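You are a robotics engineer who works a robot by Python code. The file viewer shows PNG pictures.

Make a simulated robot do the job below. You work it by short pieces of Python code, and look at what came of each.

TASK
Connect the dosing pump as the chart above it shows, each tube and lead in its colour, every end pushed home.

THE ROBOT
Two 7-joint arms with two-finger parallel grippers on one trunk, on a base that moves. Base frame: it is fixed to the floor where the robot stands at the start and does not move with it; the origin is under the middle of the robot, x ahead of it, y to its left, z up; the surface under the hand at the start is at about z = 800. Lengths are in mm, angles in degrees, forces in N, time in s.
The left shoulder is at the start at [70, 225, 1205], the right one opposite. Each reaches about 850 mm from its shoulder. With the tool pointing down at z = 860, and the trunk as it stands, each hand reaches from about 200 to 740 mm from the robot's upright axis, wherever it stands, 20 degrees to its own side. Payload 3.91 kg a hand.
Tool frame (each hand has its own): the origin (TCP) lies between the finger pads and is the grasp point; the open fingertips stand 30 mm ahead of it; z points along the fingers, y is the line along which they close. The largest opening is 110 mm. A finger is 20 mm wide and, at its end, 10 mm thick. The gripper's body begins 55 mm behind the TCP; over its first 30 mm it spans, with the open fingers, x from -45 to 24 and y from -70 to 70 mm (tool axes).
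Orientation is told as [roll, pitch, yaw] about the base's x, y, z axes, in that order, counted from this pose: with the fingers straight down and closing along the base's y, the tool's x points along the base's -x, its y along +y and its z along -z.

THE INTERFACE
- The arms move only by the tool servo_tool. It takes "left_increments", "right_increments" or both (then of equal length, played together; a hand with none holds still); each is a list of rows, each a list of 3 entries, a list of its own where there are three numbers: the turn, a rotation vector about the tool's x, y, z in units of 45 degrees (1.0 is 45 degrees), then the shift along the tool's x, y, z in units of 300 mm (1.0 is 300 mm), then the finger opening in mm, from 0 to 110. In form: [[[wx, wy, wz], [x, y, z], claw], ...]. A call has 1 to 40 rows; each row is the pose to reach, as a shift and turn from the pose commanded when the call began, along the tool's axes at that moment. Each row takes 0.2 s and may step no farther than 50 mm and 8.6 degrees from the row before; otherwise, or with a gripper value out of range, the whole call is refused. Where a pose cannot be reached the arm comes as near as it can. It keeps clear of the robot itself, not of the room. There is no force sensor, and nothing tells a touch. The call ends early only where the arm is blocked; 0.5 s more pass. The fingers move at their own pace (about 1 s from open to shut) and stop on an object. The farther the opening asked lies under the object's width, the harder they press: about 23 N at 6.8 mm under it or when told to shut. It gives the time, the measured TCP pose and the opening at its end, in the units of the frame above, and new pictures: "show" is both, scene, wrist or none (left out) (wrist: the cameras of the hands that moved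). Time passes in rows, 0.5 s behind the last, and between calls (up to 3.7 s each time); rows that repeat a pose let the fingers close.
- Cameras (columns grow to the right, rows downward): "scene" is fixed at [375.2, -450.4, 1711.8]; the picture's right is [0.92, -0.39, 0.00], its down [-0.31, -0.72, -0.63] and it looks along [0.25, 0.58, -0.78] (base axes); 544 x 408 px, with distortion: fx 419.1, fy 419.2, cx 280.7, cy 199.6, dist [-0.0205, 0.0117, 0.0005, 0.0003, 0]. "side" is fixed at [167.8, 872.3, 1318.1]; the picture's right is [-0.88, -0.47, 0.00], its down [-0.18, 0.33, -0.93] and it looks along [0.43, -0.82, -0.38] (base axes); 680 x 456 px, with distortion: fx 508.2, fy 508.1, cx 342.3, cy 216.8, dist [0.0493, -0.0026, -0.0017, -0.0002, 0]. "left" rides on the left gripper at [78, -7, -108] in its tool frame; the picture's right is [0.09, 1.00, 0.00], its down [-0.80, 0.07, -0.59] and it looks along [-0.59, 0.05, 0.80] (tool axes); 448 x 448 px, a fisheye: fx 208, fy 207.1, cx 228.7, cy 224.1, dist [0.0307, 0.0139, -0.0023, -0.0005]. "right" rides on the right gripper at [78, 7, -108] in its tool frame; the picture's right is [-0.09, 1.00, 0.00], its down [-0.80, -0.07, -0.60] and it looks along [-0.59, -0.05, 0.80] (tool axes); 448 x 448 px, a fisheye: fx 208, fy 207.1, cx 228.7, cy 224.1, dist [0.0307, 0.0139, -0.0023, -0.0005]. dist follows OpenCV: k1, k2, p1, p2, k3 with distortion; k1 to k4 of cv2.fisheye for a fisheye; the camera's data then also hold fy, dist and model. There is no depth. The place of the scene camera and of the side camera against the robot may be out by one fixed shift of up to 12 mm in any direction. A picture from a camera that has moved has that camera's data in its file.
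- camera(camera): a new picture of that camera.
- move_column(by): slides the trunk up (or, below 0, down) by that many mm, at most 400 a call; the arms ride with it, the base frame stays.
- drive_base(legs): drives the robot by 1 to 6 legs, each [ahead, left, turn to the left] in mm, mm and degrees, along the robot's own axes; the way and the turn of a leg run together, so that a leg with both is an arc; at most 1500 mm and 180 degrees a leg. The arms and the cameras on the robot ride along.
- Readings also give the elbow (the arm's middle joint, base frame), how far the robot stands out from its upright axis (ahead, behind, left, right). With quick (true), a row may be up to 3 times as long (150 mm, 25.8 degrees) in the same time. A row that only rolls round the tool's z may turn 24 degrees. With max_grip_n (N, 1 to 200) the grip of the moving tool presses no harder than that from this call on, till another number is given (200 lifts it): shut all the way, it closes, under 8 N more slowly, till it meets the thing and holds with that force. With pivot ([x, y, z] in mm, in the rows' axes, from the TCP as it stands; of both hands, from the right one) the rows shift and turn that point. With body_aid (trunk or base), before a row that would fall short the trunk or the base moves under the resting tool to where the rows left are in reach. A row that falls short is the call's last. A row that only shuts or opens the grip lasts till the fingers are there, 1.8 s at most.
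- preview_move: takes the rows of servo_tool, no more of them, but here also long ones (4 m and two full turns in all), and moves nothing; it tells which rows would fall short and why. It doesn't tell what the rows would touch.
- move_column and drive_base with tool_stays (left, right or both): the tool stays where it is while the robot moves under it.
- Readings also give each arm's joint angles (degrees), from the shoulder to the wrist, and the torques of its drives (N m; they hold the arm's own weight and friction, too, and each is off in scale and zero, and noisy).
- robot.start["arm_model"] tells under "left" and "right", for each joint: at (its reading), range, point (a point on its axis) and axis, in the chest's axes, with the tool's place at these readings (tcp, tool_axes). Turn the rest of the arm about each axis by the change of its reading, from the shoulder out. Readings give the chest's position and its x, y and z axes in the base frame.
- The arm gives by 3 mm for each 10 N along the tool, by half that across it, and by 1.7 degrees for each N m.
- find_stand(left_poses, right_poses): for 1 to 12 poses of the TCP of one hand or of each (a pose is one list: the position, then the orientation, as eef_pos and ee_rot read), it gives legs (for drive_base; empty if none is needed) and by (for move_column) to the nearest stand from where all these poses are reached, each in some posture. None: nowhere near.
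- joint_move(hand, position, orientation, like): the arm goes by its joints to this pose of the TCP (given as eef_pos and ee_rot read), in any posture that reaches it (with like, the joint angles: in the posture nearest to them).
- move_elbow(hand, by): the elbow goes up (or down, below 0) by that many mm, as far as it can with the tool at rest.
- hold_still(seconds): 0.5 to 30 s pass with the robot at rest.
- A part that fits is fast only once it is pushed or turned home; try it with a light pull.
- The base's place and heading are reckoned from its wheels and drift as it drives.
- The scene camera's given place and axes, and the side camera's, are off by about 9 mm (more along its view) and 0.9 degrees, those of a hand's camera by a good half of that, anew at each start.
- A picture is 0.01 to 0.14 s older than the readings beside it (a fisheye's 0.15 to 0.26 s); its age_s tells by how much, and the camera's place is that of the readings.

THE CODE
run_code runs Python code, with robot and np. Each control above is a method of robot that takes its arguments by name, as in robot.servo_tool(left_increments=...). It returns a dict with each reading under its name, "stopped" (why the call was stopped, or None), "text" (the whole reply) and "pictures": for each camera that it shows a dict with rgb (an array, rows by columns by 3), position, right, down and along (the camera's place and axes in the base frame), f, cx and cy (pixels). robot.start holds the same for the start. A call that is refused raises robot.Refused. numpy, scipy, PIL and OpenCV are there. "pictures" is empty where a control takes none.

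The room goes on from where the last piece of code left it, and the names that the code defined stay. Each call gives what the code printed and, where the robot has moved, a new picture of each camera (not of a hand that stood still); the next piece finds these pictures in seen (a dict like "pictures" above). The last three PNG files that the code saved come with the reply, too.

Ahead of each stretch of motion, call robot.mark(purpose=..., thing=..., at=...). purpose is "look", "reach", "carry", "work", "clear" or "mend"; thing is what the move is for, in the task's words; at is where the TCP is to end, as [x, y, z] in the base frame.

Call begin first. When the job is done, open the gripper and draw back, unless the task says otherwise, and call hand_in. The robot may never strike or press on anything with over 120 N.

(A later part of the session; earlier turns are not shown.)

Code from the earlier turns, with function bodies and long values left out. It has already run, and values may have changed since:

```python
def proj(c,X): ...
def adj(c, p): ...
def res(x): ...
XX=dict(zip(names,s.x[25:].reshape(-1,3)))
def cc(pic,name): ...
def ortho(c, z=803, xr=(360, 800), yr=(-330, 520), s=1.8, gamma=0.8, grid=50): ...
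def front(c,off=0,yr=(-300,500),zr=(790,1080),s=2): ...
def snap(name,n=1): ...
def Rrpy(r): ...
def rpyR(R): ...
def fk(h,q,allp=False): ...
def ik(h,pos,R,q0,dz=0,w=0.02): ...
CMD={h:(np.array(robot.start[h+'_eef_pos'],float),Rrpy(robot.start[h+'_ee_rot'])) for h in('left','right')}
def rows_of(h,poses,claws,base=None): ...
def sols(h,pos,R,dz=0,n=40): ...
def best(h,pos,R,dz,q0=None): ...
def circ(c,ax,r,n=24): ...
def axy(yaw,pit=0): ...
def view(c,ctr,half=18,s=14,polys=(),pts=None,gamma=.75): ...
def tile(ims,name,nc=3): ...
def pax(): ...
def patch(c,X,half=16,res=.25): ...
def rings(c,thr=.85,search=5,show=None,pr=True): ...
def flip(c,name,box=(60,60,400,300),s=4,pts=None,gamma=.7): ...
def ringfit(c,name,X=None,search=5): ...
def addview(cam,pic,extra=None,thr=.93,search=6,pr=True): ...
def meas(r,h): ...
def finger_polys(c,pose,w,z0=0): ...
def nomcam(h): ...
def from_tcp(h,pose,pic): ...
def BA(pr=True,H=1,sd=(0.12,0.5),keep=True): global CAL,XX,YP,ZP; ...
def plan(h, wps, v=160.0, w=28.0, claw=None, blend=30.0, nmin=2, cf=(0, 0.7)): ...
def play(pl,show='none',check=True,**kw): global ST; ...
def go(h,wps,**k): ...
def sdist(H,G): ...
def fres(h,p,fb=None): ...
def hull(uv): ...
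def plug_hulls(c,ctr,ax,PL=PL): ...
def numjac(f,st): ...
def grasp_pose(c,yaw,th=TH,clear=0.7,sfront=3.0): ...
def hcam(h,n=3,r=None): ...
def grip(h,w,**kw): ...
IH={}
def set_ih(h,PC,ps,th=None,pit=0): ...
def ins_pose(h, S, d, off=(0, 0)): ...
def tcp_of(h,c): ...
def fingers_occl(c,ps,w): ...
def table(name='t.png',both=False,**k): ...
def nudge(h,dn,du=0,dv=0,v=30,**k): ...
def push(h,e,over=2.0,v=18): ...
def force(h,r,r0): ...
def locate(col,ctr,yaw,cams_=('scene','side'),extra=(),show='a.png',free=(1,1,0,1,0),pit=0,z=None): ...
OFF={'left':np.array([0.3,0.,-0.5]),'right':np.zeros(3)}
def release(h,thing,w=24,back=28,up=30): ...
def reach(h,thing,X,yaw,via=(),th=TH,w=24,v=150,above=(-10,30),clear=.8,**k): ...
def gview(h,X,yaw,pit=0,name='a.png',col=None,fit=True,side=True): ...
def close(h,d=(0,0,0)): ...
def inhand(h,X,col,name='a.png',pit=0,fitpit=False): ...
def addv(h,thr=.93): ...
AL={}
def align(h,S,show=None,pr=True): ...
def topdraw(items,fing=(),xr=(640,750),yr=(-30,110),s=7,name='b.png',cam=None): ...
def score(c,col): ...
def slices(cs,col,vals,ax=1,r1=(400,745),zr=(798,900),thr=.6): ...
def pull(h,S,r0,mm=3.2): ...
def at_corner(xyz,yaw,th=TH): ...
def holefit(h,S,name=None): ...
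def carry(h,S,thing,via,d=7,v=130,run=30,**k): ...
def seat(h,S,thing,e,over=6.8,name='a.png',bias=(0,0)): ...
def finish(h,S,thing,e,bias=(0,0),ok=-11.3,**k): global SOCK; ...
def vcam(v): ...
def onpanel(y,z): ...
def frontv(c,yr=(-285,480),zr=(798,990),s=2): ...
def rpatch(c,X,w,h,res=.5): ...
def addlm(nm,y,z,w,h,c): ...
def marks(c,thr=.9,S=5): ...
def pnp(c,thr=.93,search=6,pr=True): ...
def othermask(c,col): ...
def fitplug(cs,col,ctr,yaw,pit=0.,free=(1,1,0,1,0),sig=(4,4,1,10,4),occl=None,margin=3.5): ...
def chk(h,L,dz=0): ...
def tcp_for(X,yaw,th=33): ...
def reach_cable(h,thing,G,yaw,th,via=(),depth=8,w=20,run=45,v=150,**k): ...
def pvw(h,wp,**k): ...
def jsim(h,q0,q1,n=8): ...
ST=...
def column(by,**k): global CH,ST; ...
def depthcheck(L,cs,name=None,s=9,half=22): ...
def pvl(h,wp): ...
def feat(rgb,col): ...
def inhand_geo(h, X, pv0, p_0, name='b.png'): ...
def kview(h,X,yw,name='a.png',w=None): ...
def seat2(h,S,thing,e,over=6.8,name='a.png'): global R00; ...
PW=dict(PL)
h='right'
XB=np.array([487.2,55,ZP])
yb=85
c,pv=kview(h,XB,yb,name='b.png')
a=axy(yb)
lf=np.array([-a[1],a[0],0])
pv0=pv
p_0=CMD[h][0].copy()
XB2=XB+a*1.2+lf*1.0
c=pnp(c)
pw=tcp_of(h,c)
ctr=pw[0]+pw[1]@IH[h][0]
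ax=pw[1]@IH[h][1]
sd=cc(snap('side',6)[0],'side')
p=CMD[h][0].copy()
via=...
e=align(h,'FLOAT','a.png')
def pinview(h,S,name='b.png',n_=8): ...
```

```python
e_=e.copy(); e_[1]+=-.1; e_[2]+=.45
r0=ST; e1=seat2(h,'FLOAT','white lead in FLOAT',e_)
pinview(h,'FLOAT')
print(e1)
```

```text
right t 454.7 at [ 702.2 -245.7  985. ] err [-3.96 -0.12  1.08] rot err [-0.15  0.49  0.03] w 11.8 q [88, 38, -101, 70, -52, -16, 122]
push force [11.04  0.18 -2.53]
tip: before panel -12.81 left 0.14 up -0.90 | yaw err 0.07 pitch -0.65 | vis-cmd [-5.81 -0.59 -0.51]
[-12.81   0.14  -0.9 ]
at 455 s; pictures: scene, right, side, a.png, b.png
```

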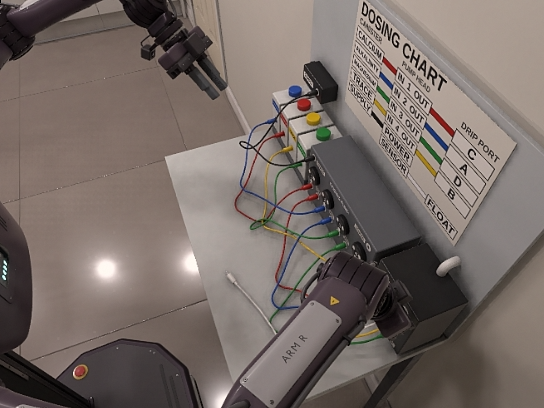

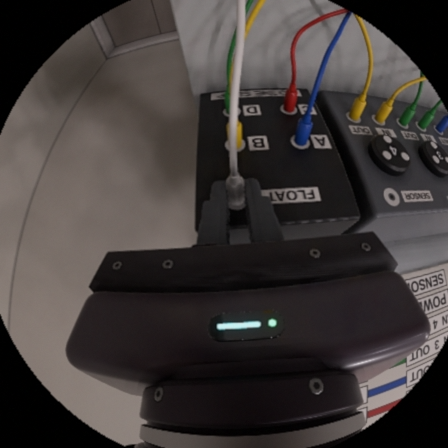

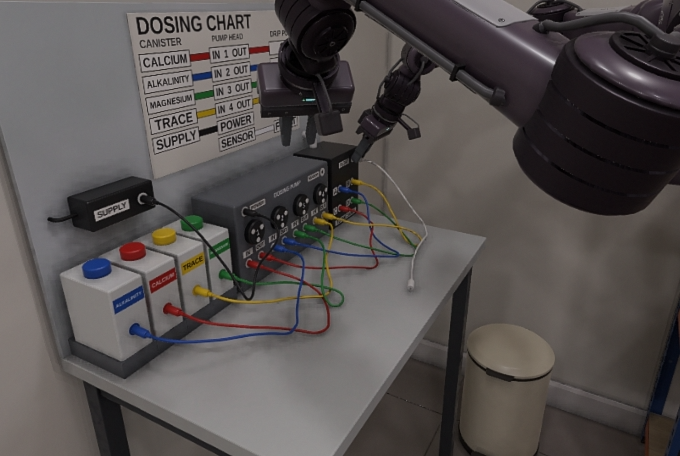

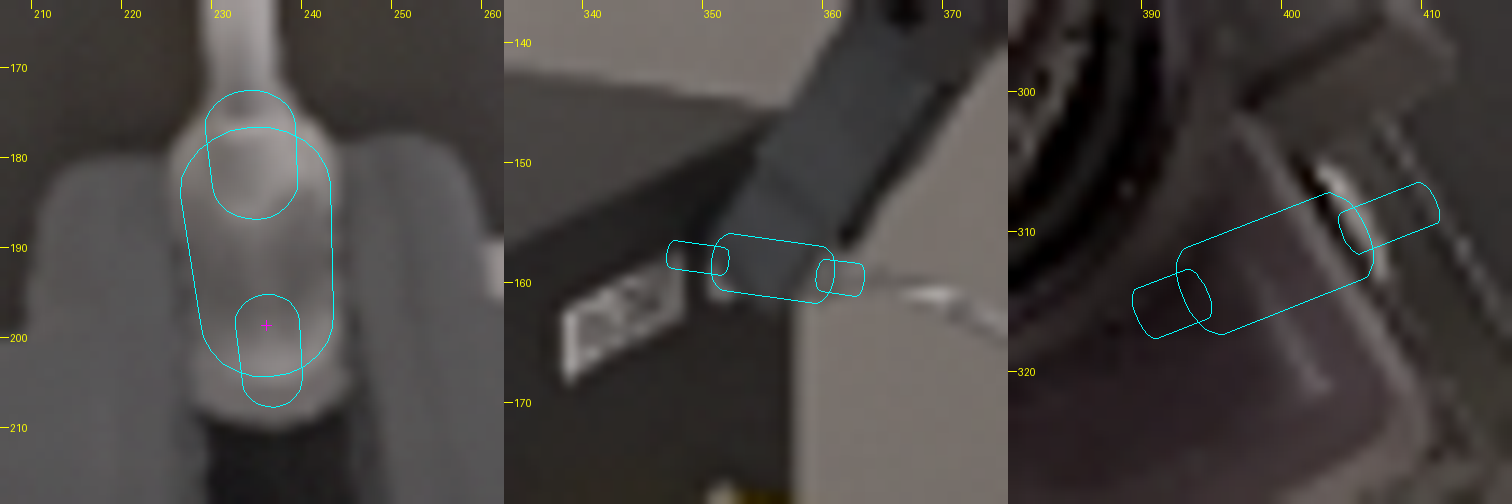

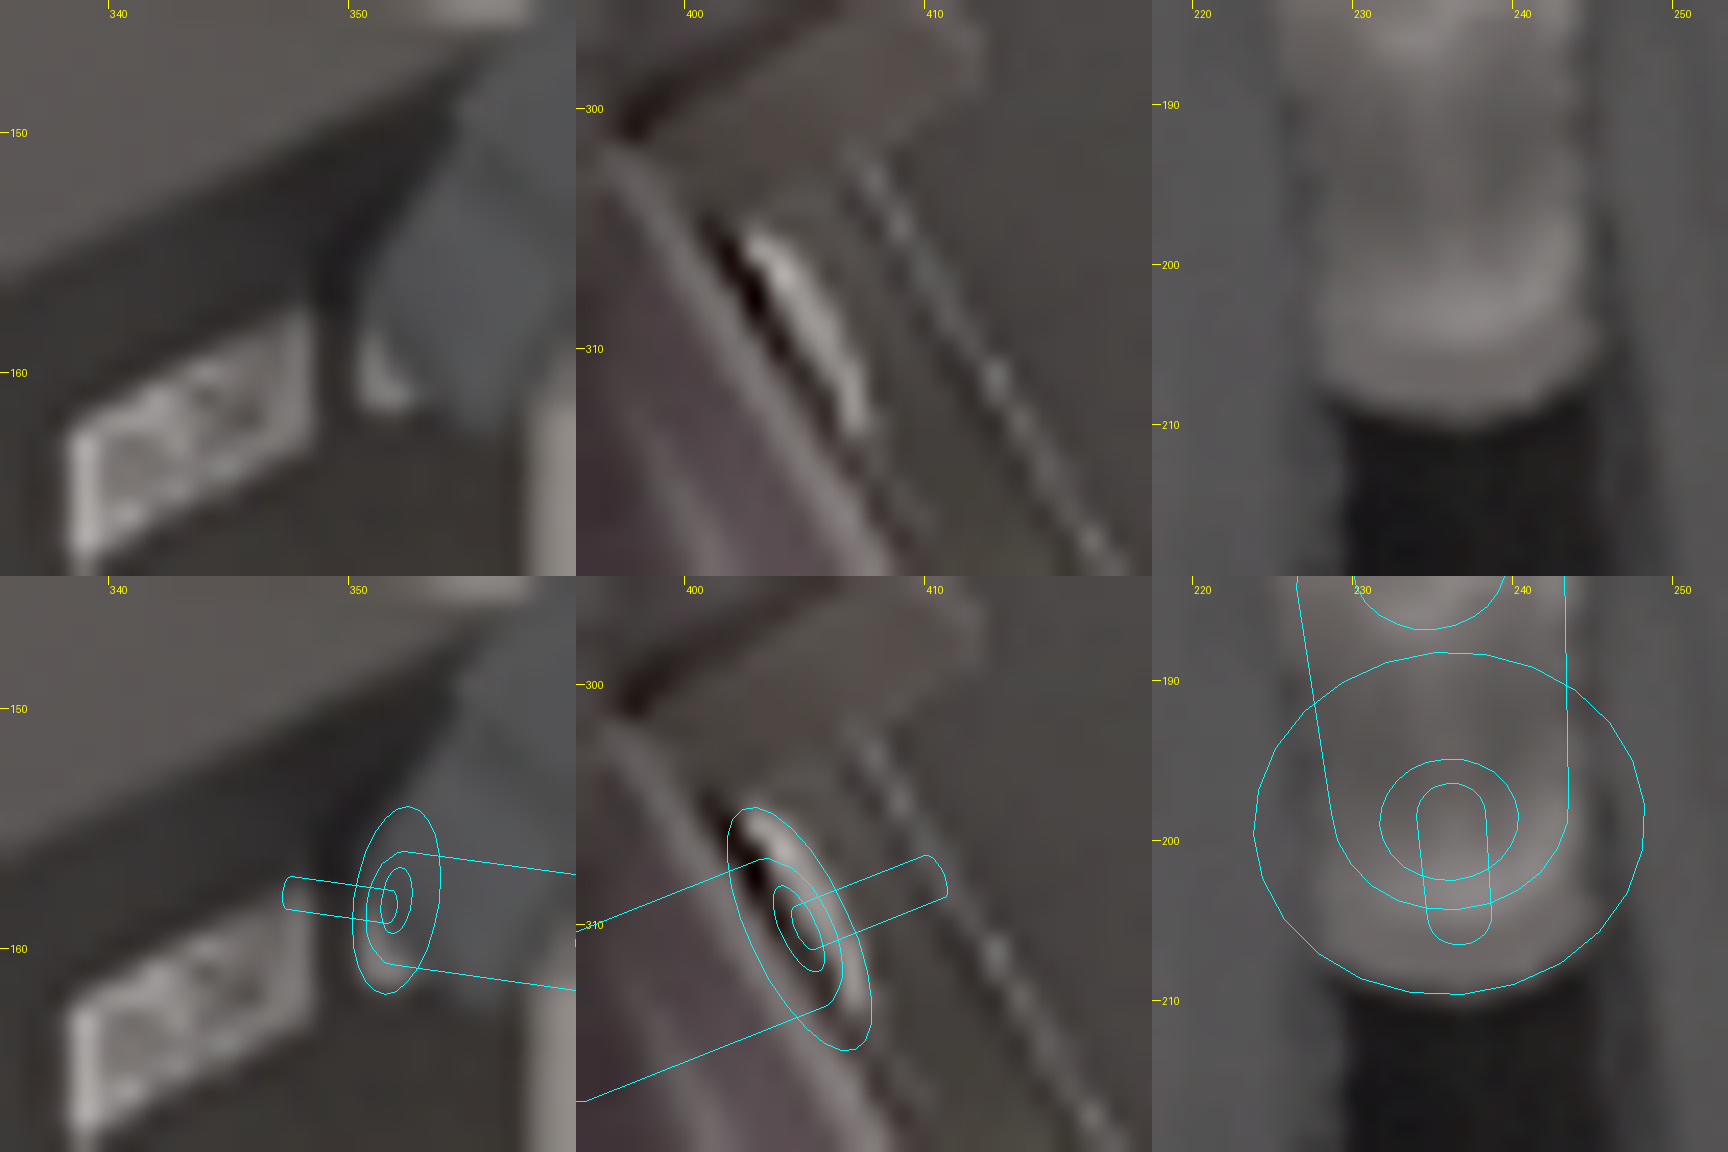

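```python
e2=pull(h,'FLOAT',r0)
sc=cc(snap('scene',6)[0],'scene'); sd=cc(snap('side',6)[0],'side')
cl_,_,_=hcam('left',6); cl_=pnp(cl_)
table('t.png',xr=(380,640),both=True,s=1.5)
```

```text
right t 455.5 at [ 701.8 -245.7  984.5] err [ 4.57 -0.41  0.58] rot err [-0.01 -0.31 -0.07] w 11.8 q [88, 39, -100, 73, -51, -17, 122]
tip: before panel -14.01 left 0.06 up -0.96 | yaw err -0.04 pitch 0.02 | vis-cmd [ 4.02 -0.94 -1.04]
pulled by 8.9, give 4.1, force [-6.16 -0.5   0.38] moved out -1.20
pnp ['lIN1', 'lCAL', 'lMAG'] res px [[0.04, -0.06], [0.04, -0.02], [-0.09, 0.08]]
at 456 s; pictures: scene, side, t.png
```

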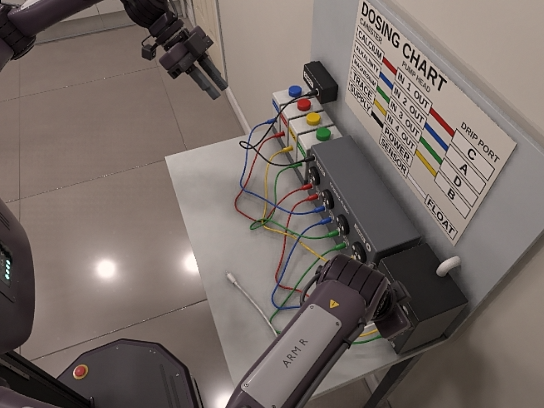

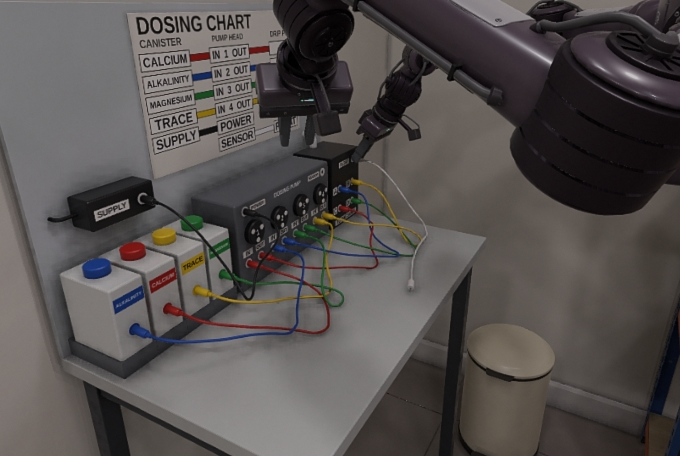

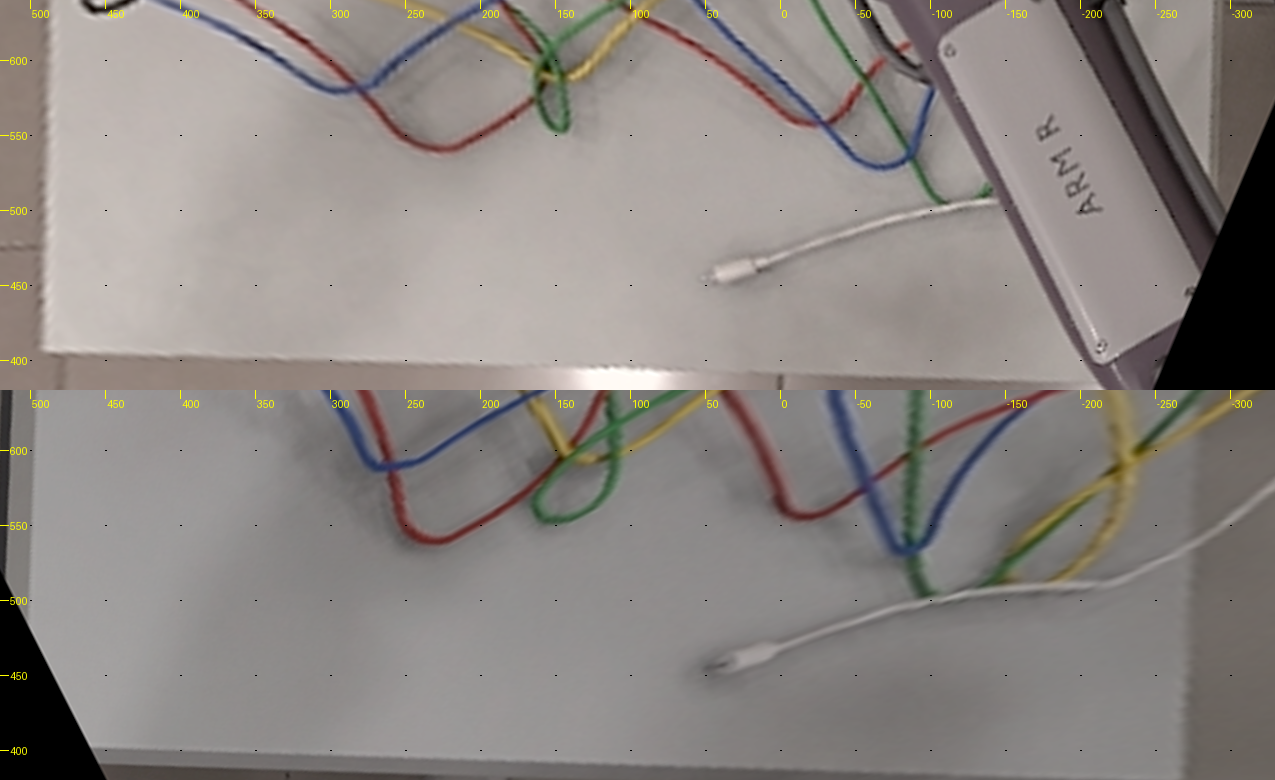

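```python
SOCK=['SENSOR']
XF=np.array([459.5,28,ZP]); yf=106
def wv(X,yw,cs,name='a.png',half=17,s=16):
    tile([view(c,X,half=half,s=s,polys=plug_hulls(c,X,axy(yw),PW),gamma=1.2) for c in cs]+[view(c,X,half=half,s=s,gamma=1.2) for c in cs],name,len(cs))
wv(XF,yf,(sc,sd,cl_))
```

```text
at 456 s; pictures: a.png
```

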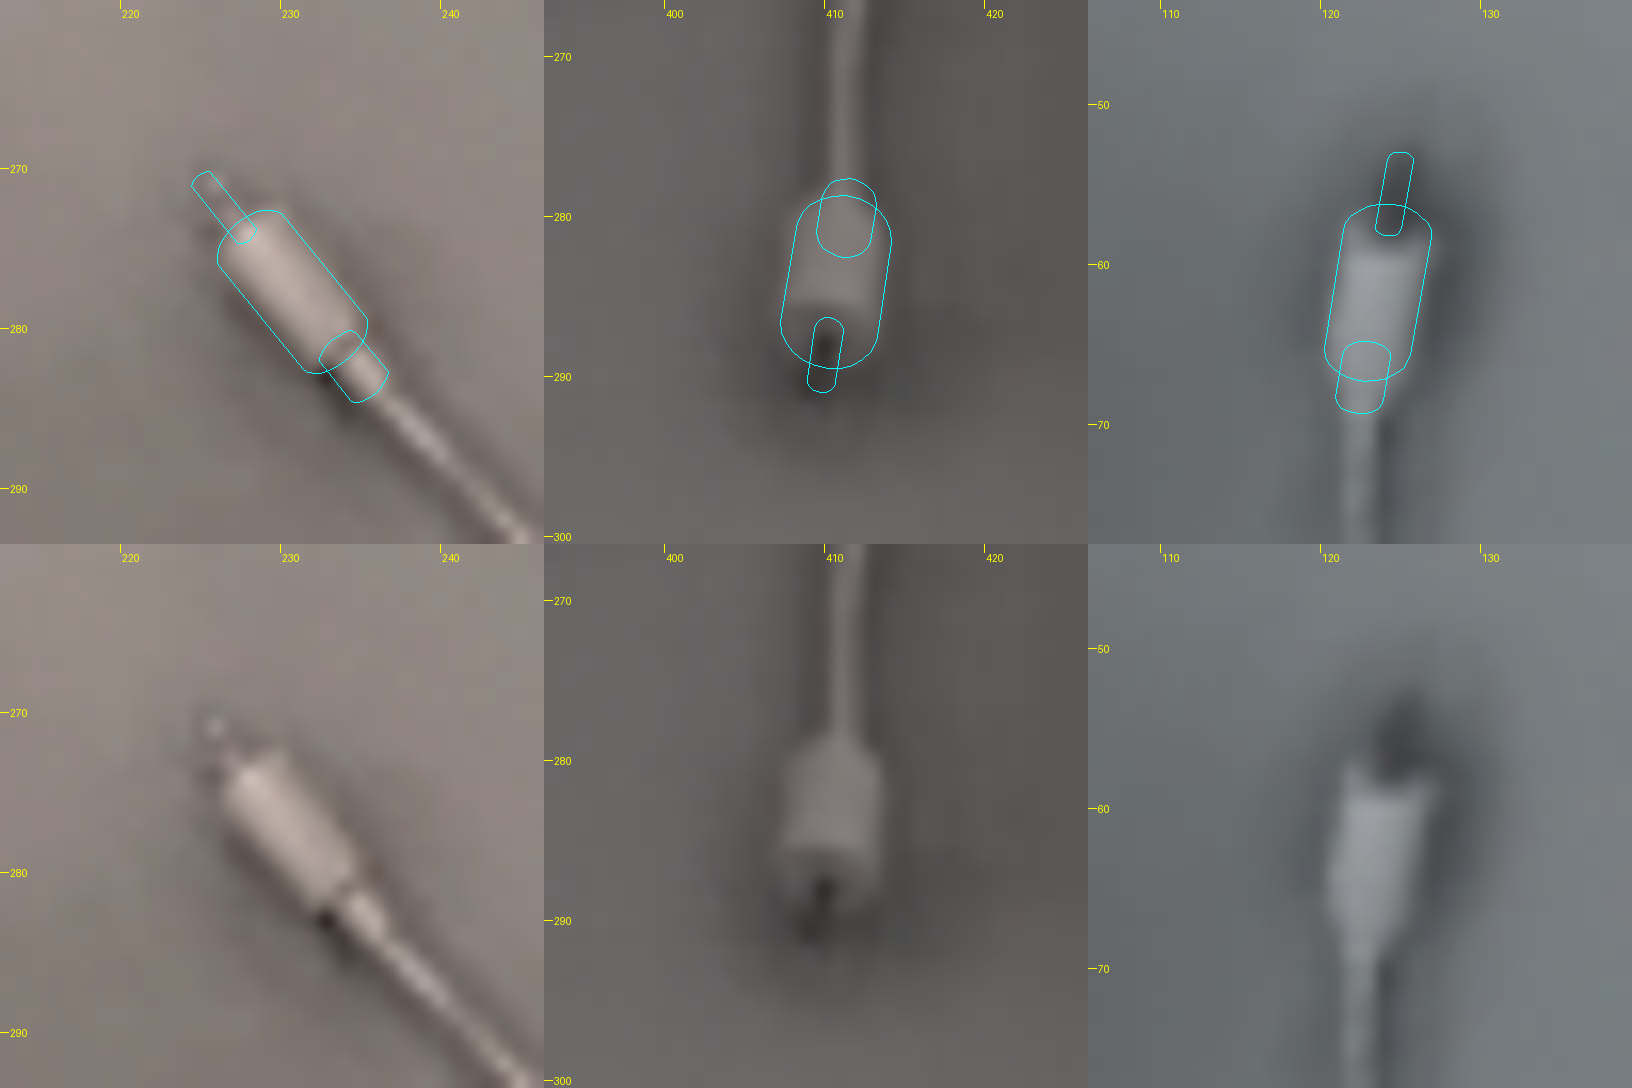

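```python
XF=np.array([459.8,28.2,ZP]); yf=106
gp,gR=grasp_pose(XF,yf,33,.8); n,u,v=pax(); p1=CMD[h][0]-n*28+v*30
via=[(p1,None),(np.array([560,-150,1015.]),Rrpy([0,-33,45])),(np.array([475,-20,930.]),Rrpy([0,-33,95]))]
t=pvl(h,[(p1,CMD[h][1])]+via[1:]+[(gp+axy(yf)*-10+[0,0,30],gR),(gp,gR)]); print(t)
if 'every row is in reach' in t:
    p1=release(h,'white lead in FLOAT',back=28,up=30)
    OFF[h]=np.array([0,-1.,-.9])
    r=reach(h,'white lead, plug for SENSOR',XF,yf,via=via,w=24,v=160)
    c,pv=kview(h,XF,yf)
    sd=cc(snap('side',6)[0],'side')
    tile([view(c,XF,half=30,s=12,polys=finger_polys(c,pv,ST[h+'_width']+2)+plug_hulls(c,XF,axy(yf),PW),gamma=.9),view(sd,XF,half=24,s=15,polys=finger_polys(sd,pv,ST[h+'_width']+2)+plug_hulls(sd,XF,axy(yf),PW),gamma=.9)],'c.png',2)
```

```text
every row is in reach
right t 456.6 at [ 697.2 -246.1  984. ] err [-0.03 -0.81  0.08] rot err [ 0.17  0.18 -0.16] w 23.4 q [88, 39, -100, 73, -51, -17, 122]
right t 462.9 at [463.4  12.8 831.4] err [-0.73 -1.28 -0.32] rot err [-0.26 -0.16  0.15] w 23.4 q [79, 22, -116, 80, -36, 18, 46]
vis-cmd [-0.51 -2.23 -0.27] | tip over table 1.40 | plug centre ahead of tip 9.0, left -0.8
at 463 s; pictures: scene, right, side, c.png
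```

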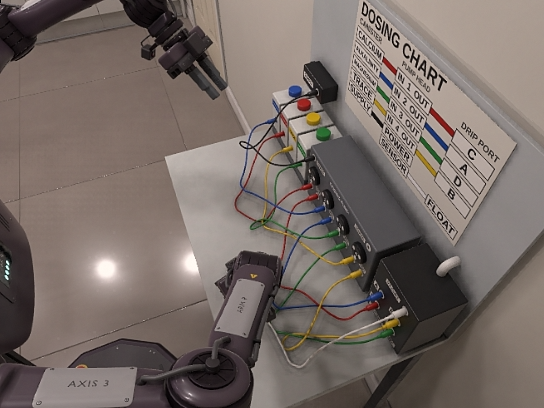

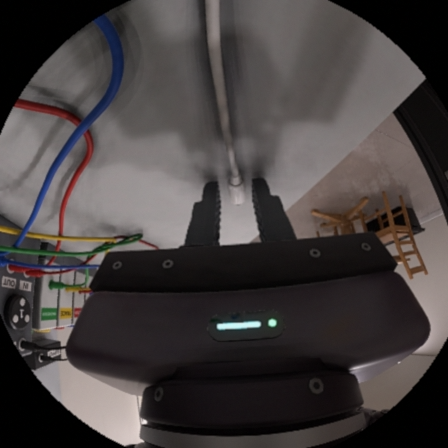

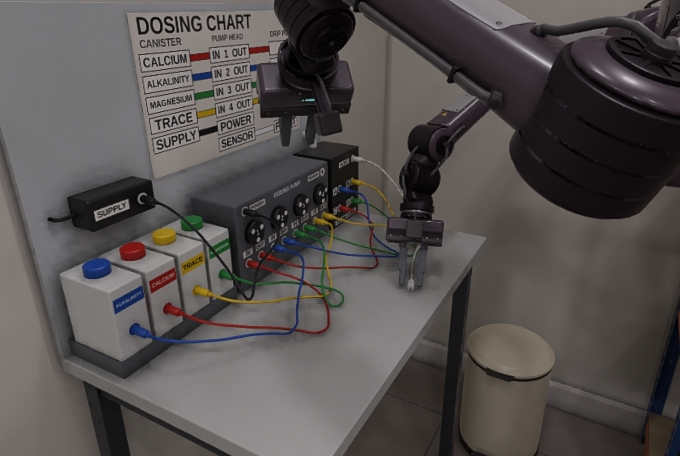

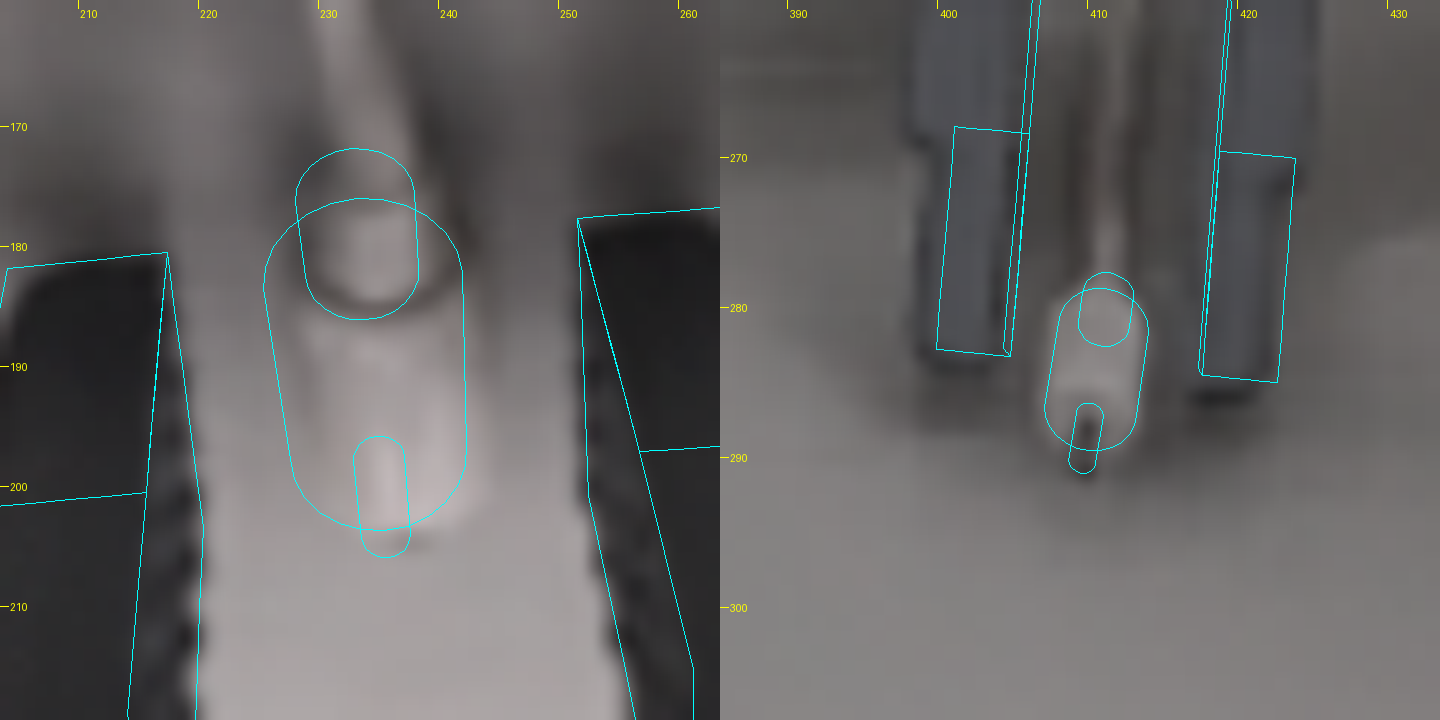

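```python
a=axy(yf); lf=np.array([-a[1],a[0],0]); pv0=pv; p_0=CMD[h][0].copy()
XF2=XF+lf*.8
r=close(h,a*.8+np.array([0,0,-.7]))
inhand_geo(h,XF2,pv0,p_0,name='b.png')
c,ps,pic=hcam(h,6); c=pnp(c); pw=tcp_of(h,c); ctr=pw[0]+pw[1]@IH[h][0]; ax=pw[1]@IH[h][1]; print('plug z by the hand camera',ctr[2])
sd=cc(snap('side',6)[0],'side')
tile([view(c,ctr,half=26,s=12,polys=plug_hulls(c,ctr,ax,PW),gamma=.9),view(c,ctr,half=26,s=12,gamma=.9),view(sd,ctr,half=20,s=15,polys=plug_hulls(sd,ctr,ax,PW)+finger_polys(sd,pw,ST[h+'_width']+.5),gamma=.9),view(sd,ctr,half=20,s=15,gamma=.9)],'b.png',2)
```

```text
right t 463.6 at [463.2  13.3 831. ] err [-0.71 -1.55 -0.02] rot err [-0.29 -0.08  0.2 ] w 11.5 q [79, 22, -116, 80, -36, 18, 46]
in hand [ 0.27  0.   29.95] 32.72717087293992
pnp ['lIN1', 'lTRA'] res px [[-0.07, -0.03], [0.09, 0.03]]
plug z by the hand camera 805.4564192744873
at 464 s; pictures: scene, right, side, b.png
```

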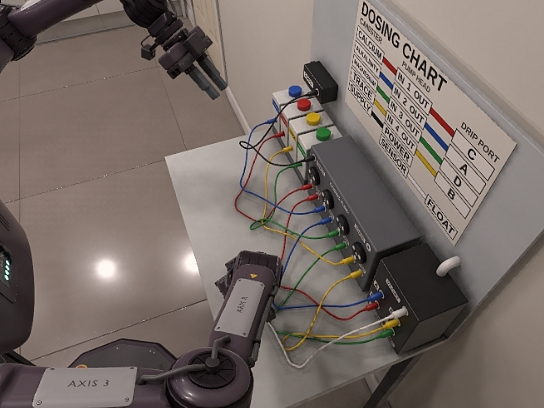

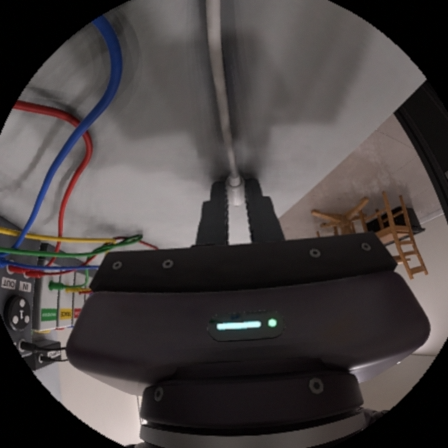

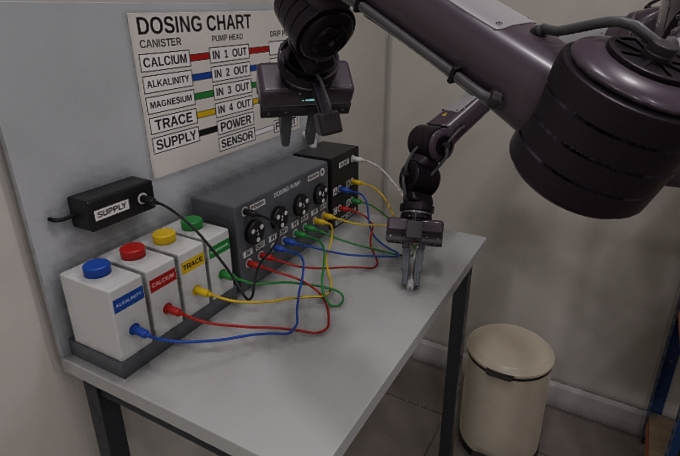

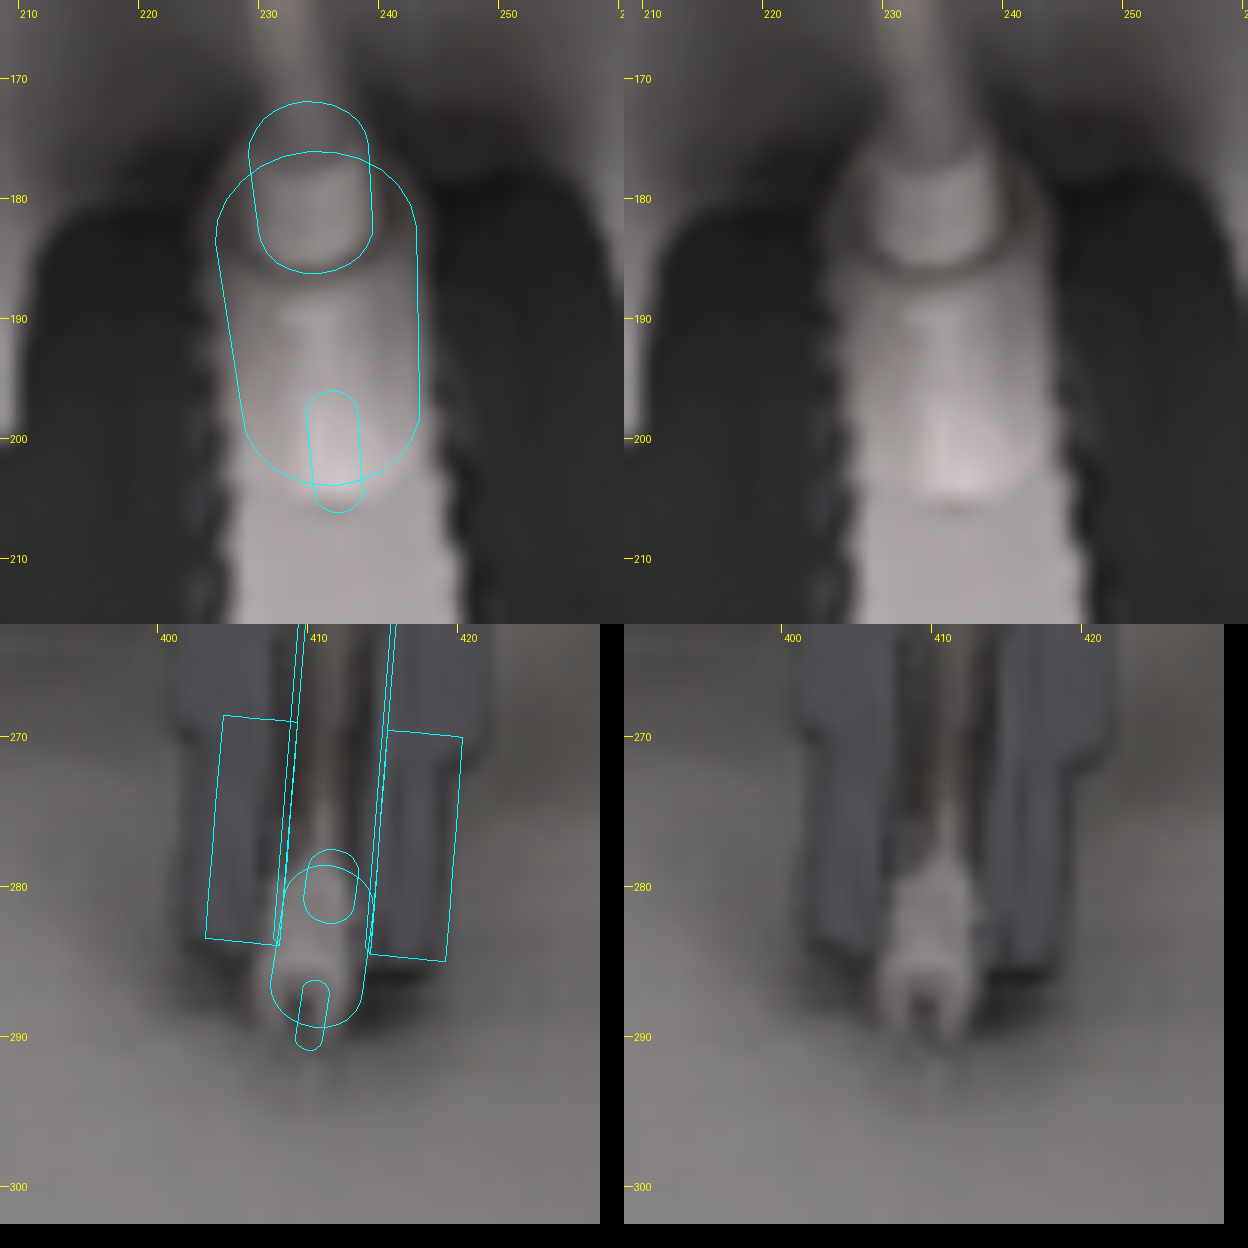

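```python
IH[h][0]=np.array([0.,0,29.8]); p=CMD[h][0].copy(); OFF[h]=np.array([.2,-.6,-.5])
via=[(p+np.array([6,-10,75]),Rrpy([0,-33,98])),(np.array([510,-25,995.]),Rrpy([0,-33,58])),(np.array([585,-80,1012.]),Rrpy([0,-33,14]))]
r=carry(h,'SENSOR','white lead to SENSOR',via,d=7.5,v=140,run=32)
e=align(h,'SENSOR'); print(AL['n']); ho=holefit(h,'SENSOR'); pinview(h,'SENSOR')
```

```text
right t 470.1 at [686.5 -98.5 989.3] err [ 2.15 -0.42 -1.17] rot err [-0.17  0.03  0.33] w 11.6 q [89, 21, -99, 70, -59, -23, 137]
tip: before panel 6.67 left 0.15 up -0.80 | yaw err 0.36 pitch -0.14 | vis-cmd [ 1.09 -0.61 -1.2 ]
['lOUT1', 'lOUT2', 'lOUT3', 'lIN4', 'lA', 'lC', 'lD', 's1', 'lPOW', 'lFLO']
hole offset left -0.22 up -0.08 r 3.88 rms 4.7 n 1071
at 470 s; pictures: scene, right, side, b.png
```

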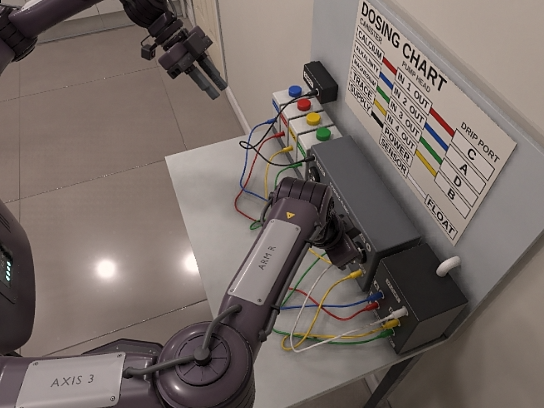

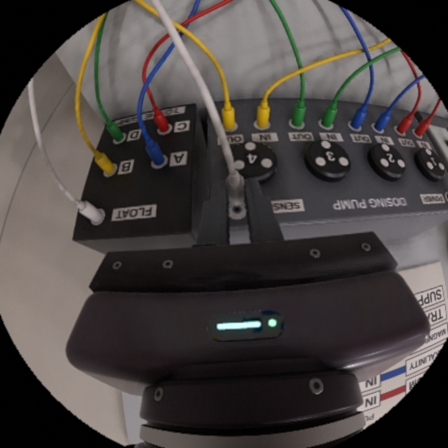

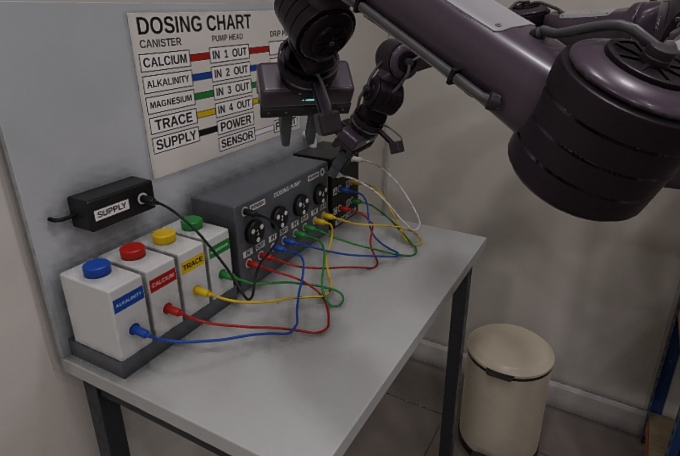

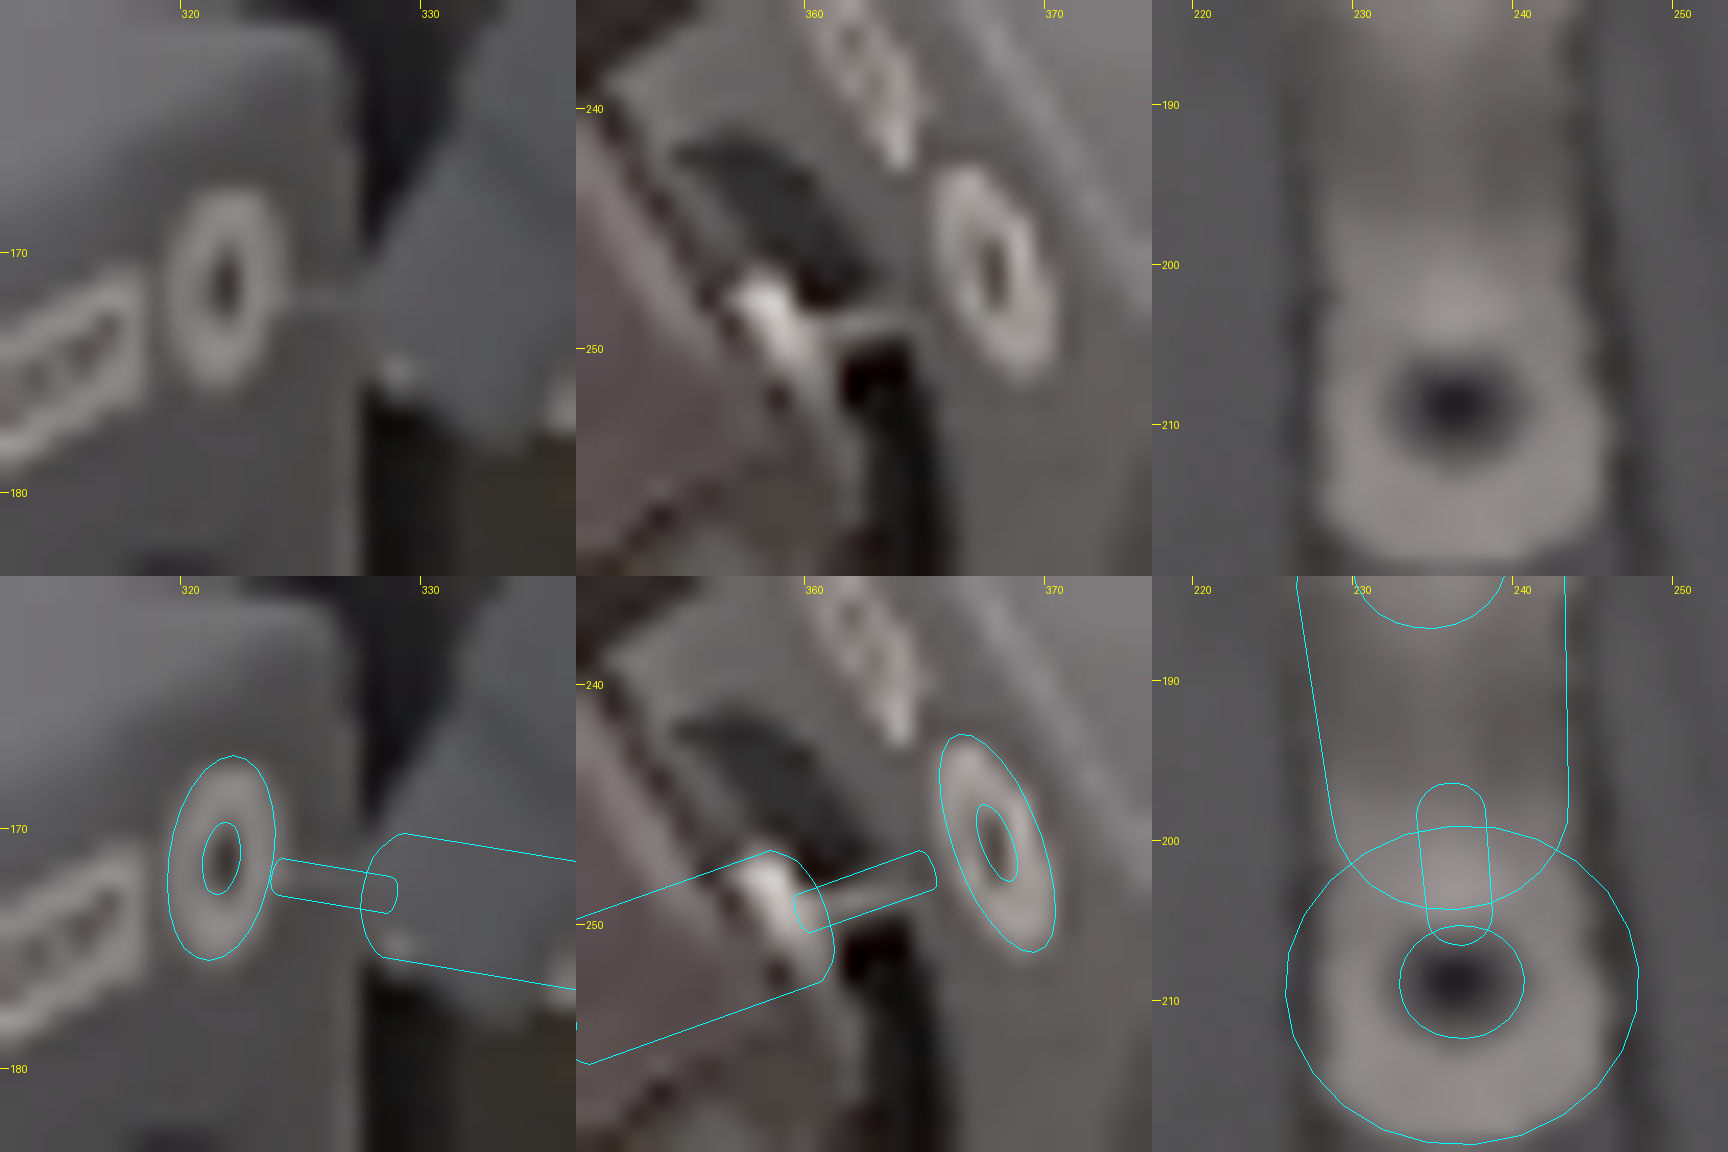

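```python
e_=e.copy(); e_[1]+=.15; e_[2]+=.5
r0=ST; e1=seat2(h,'SENSOR','white lead in SENSOR',e_,over=7.2); pinview(h,'SENSOR')
if e1[0]<-11.3:
    e2=pull(h,'SENSOR',r0); SOCK=[]
```

```text
right t 472.1 at [706.8 -99.6 990.3] err [-3.4  -0.39 -0.47] rot err [-0.15  0.73  0.03] w 11.5 q [89, 17, -99, 62, -58, -20, 133]
push force [11.18  0.22 -1.48]
tip: before panel -13.96 left -0.27 up -0.58 | yaw err 0.04 pitch -0.72 | vis-cmd [-3.89 -0.35 -0.87]
right t 472.9 at [706.4 -99.7 989.9] err [ 4.39 -0.75 -0.87] rot err [-0.09 -0.17 -0.02] w 11.5 q [89, 19, -99, 64, -58, -21, 134]
tip: before panel -13.83 left -0.19 up -0.48 | yaw err -0.06 pitch -0.24 | vis-cmd [ 3.96 -0.48 -1.11]
pulled by 8.2, give 2.9, force [-3.83 -1.03 -0.12] moved out 0.13
at 473 s; pictures: scene, right, side, a.png, b.png
```

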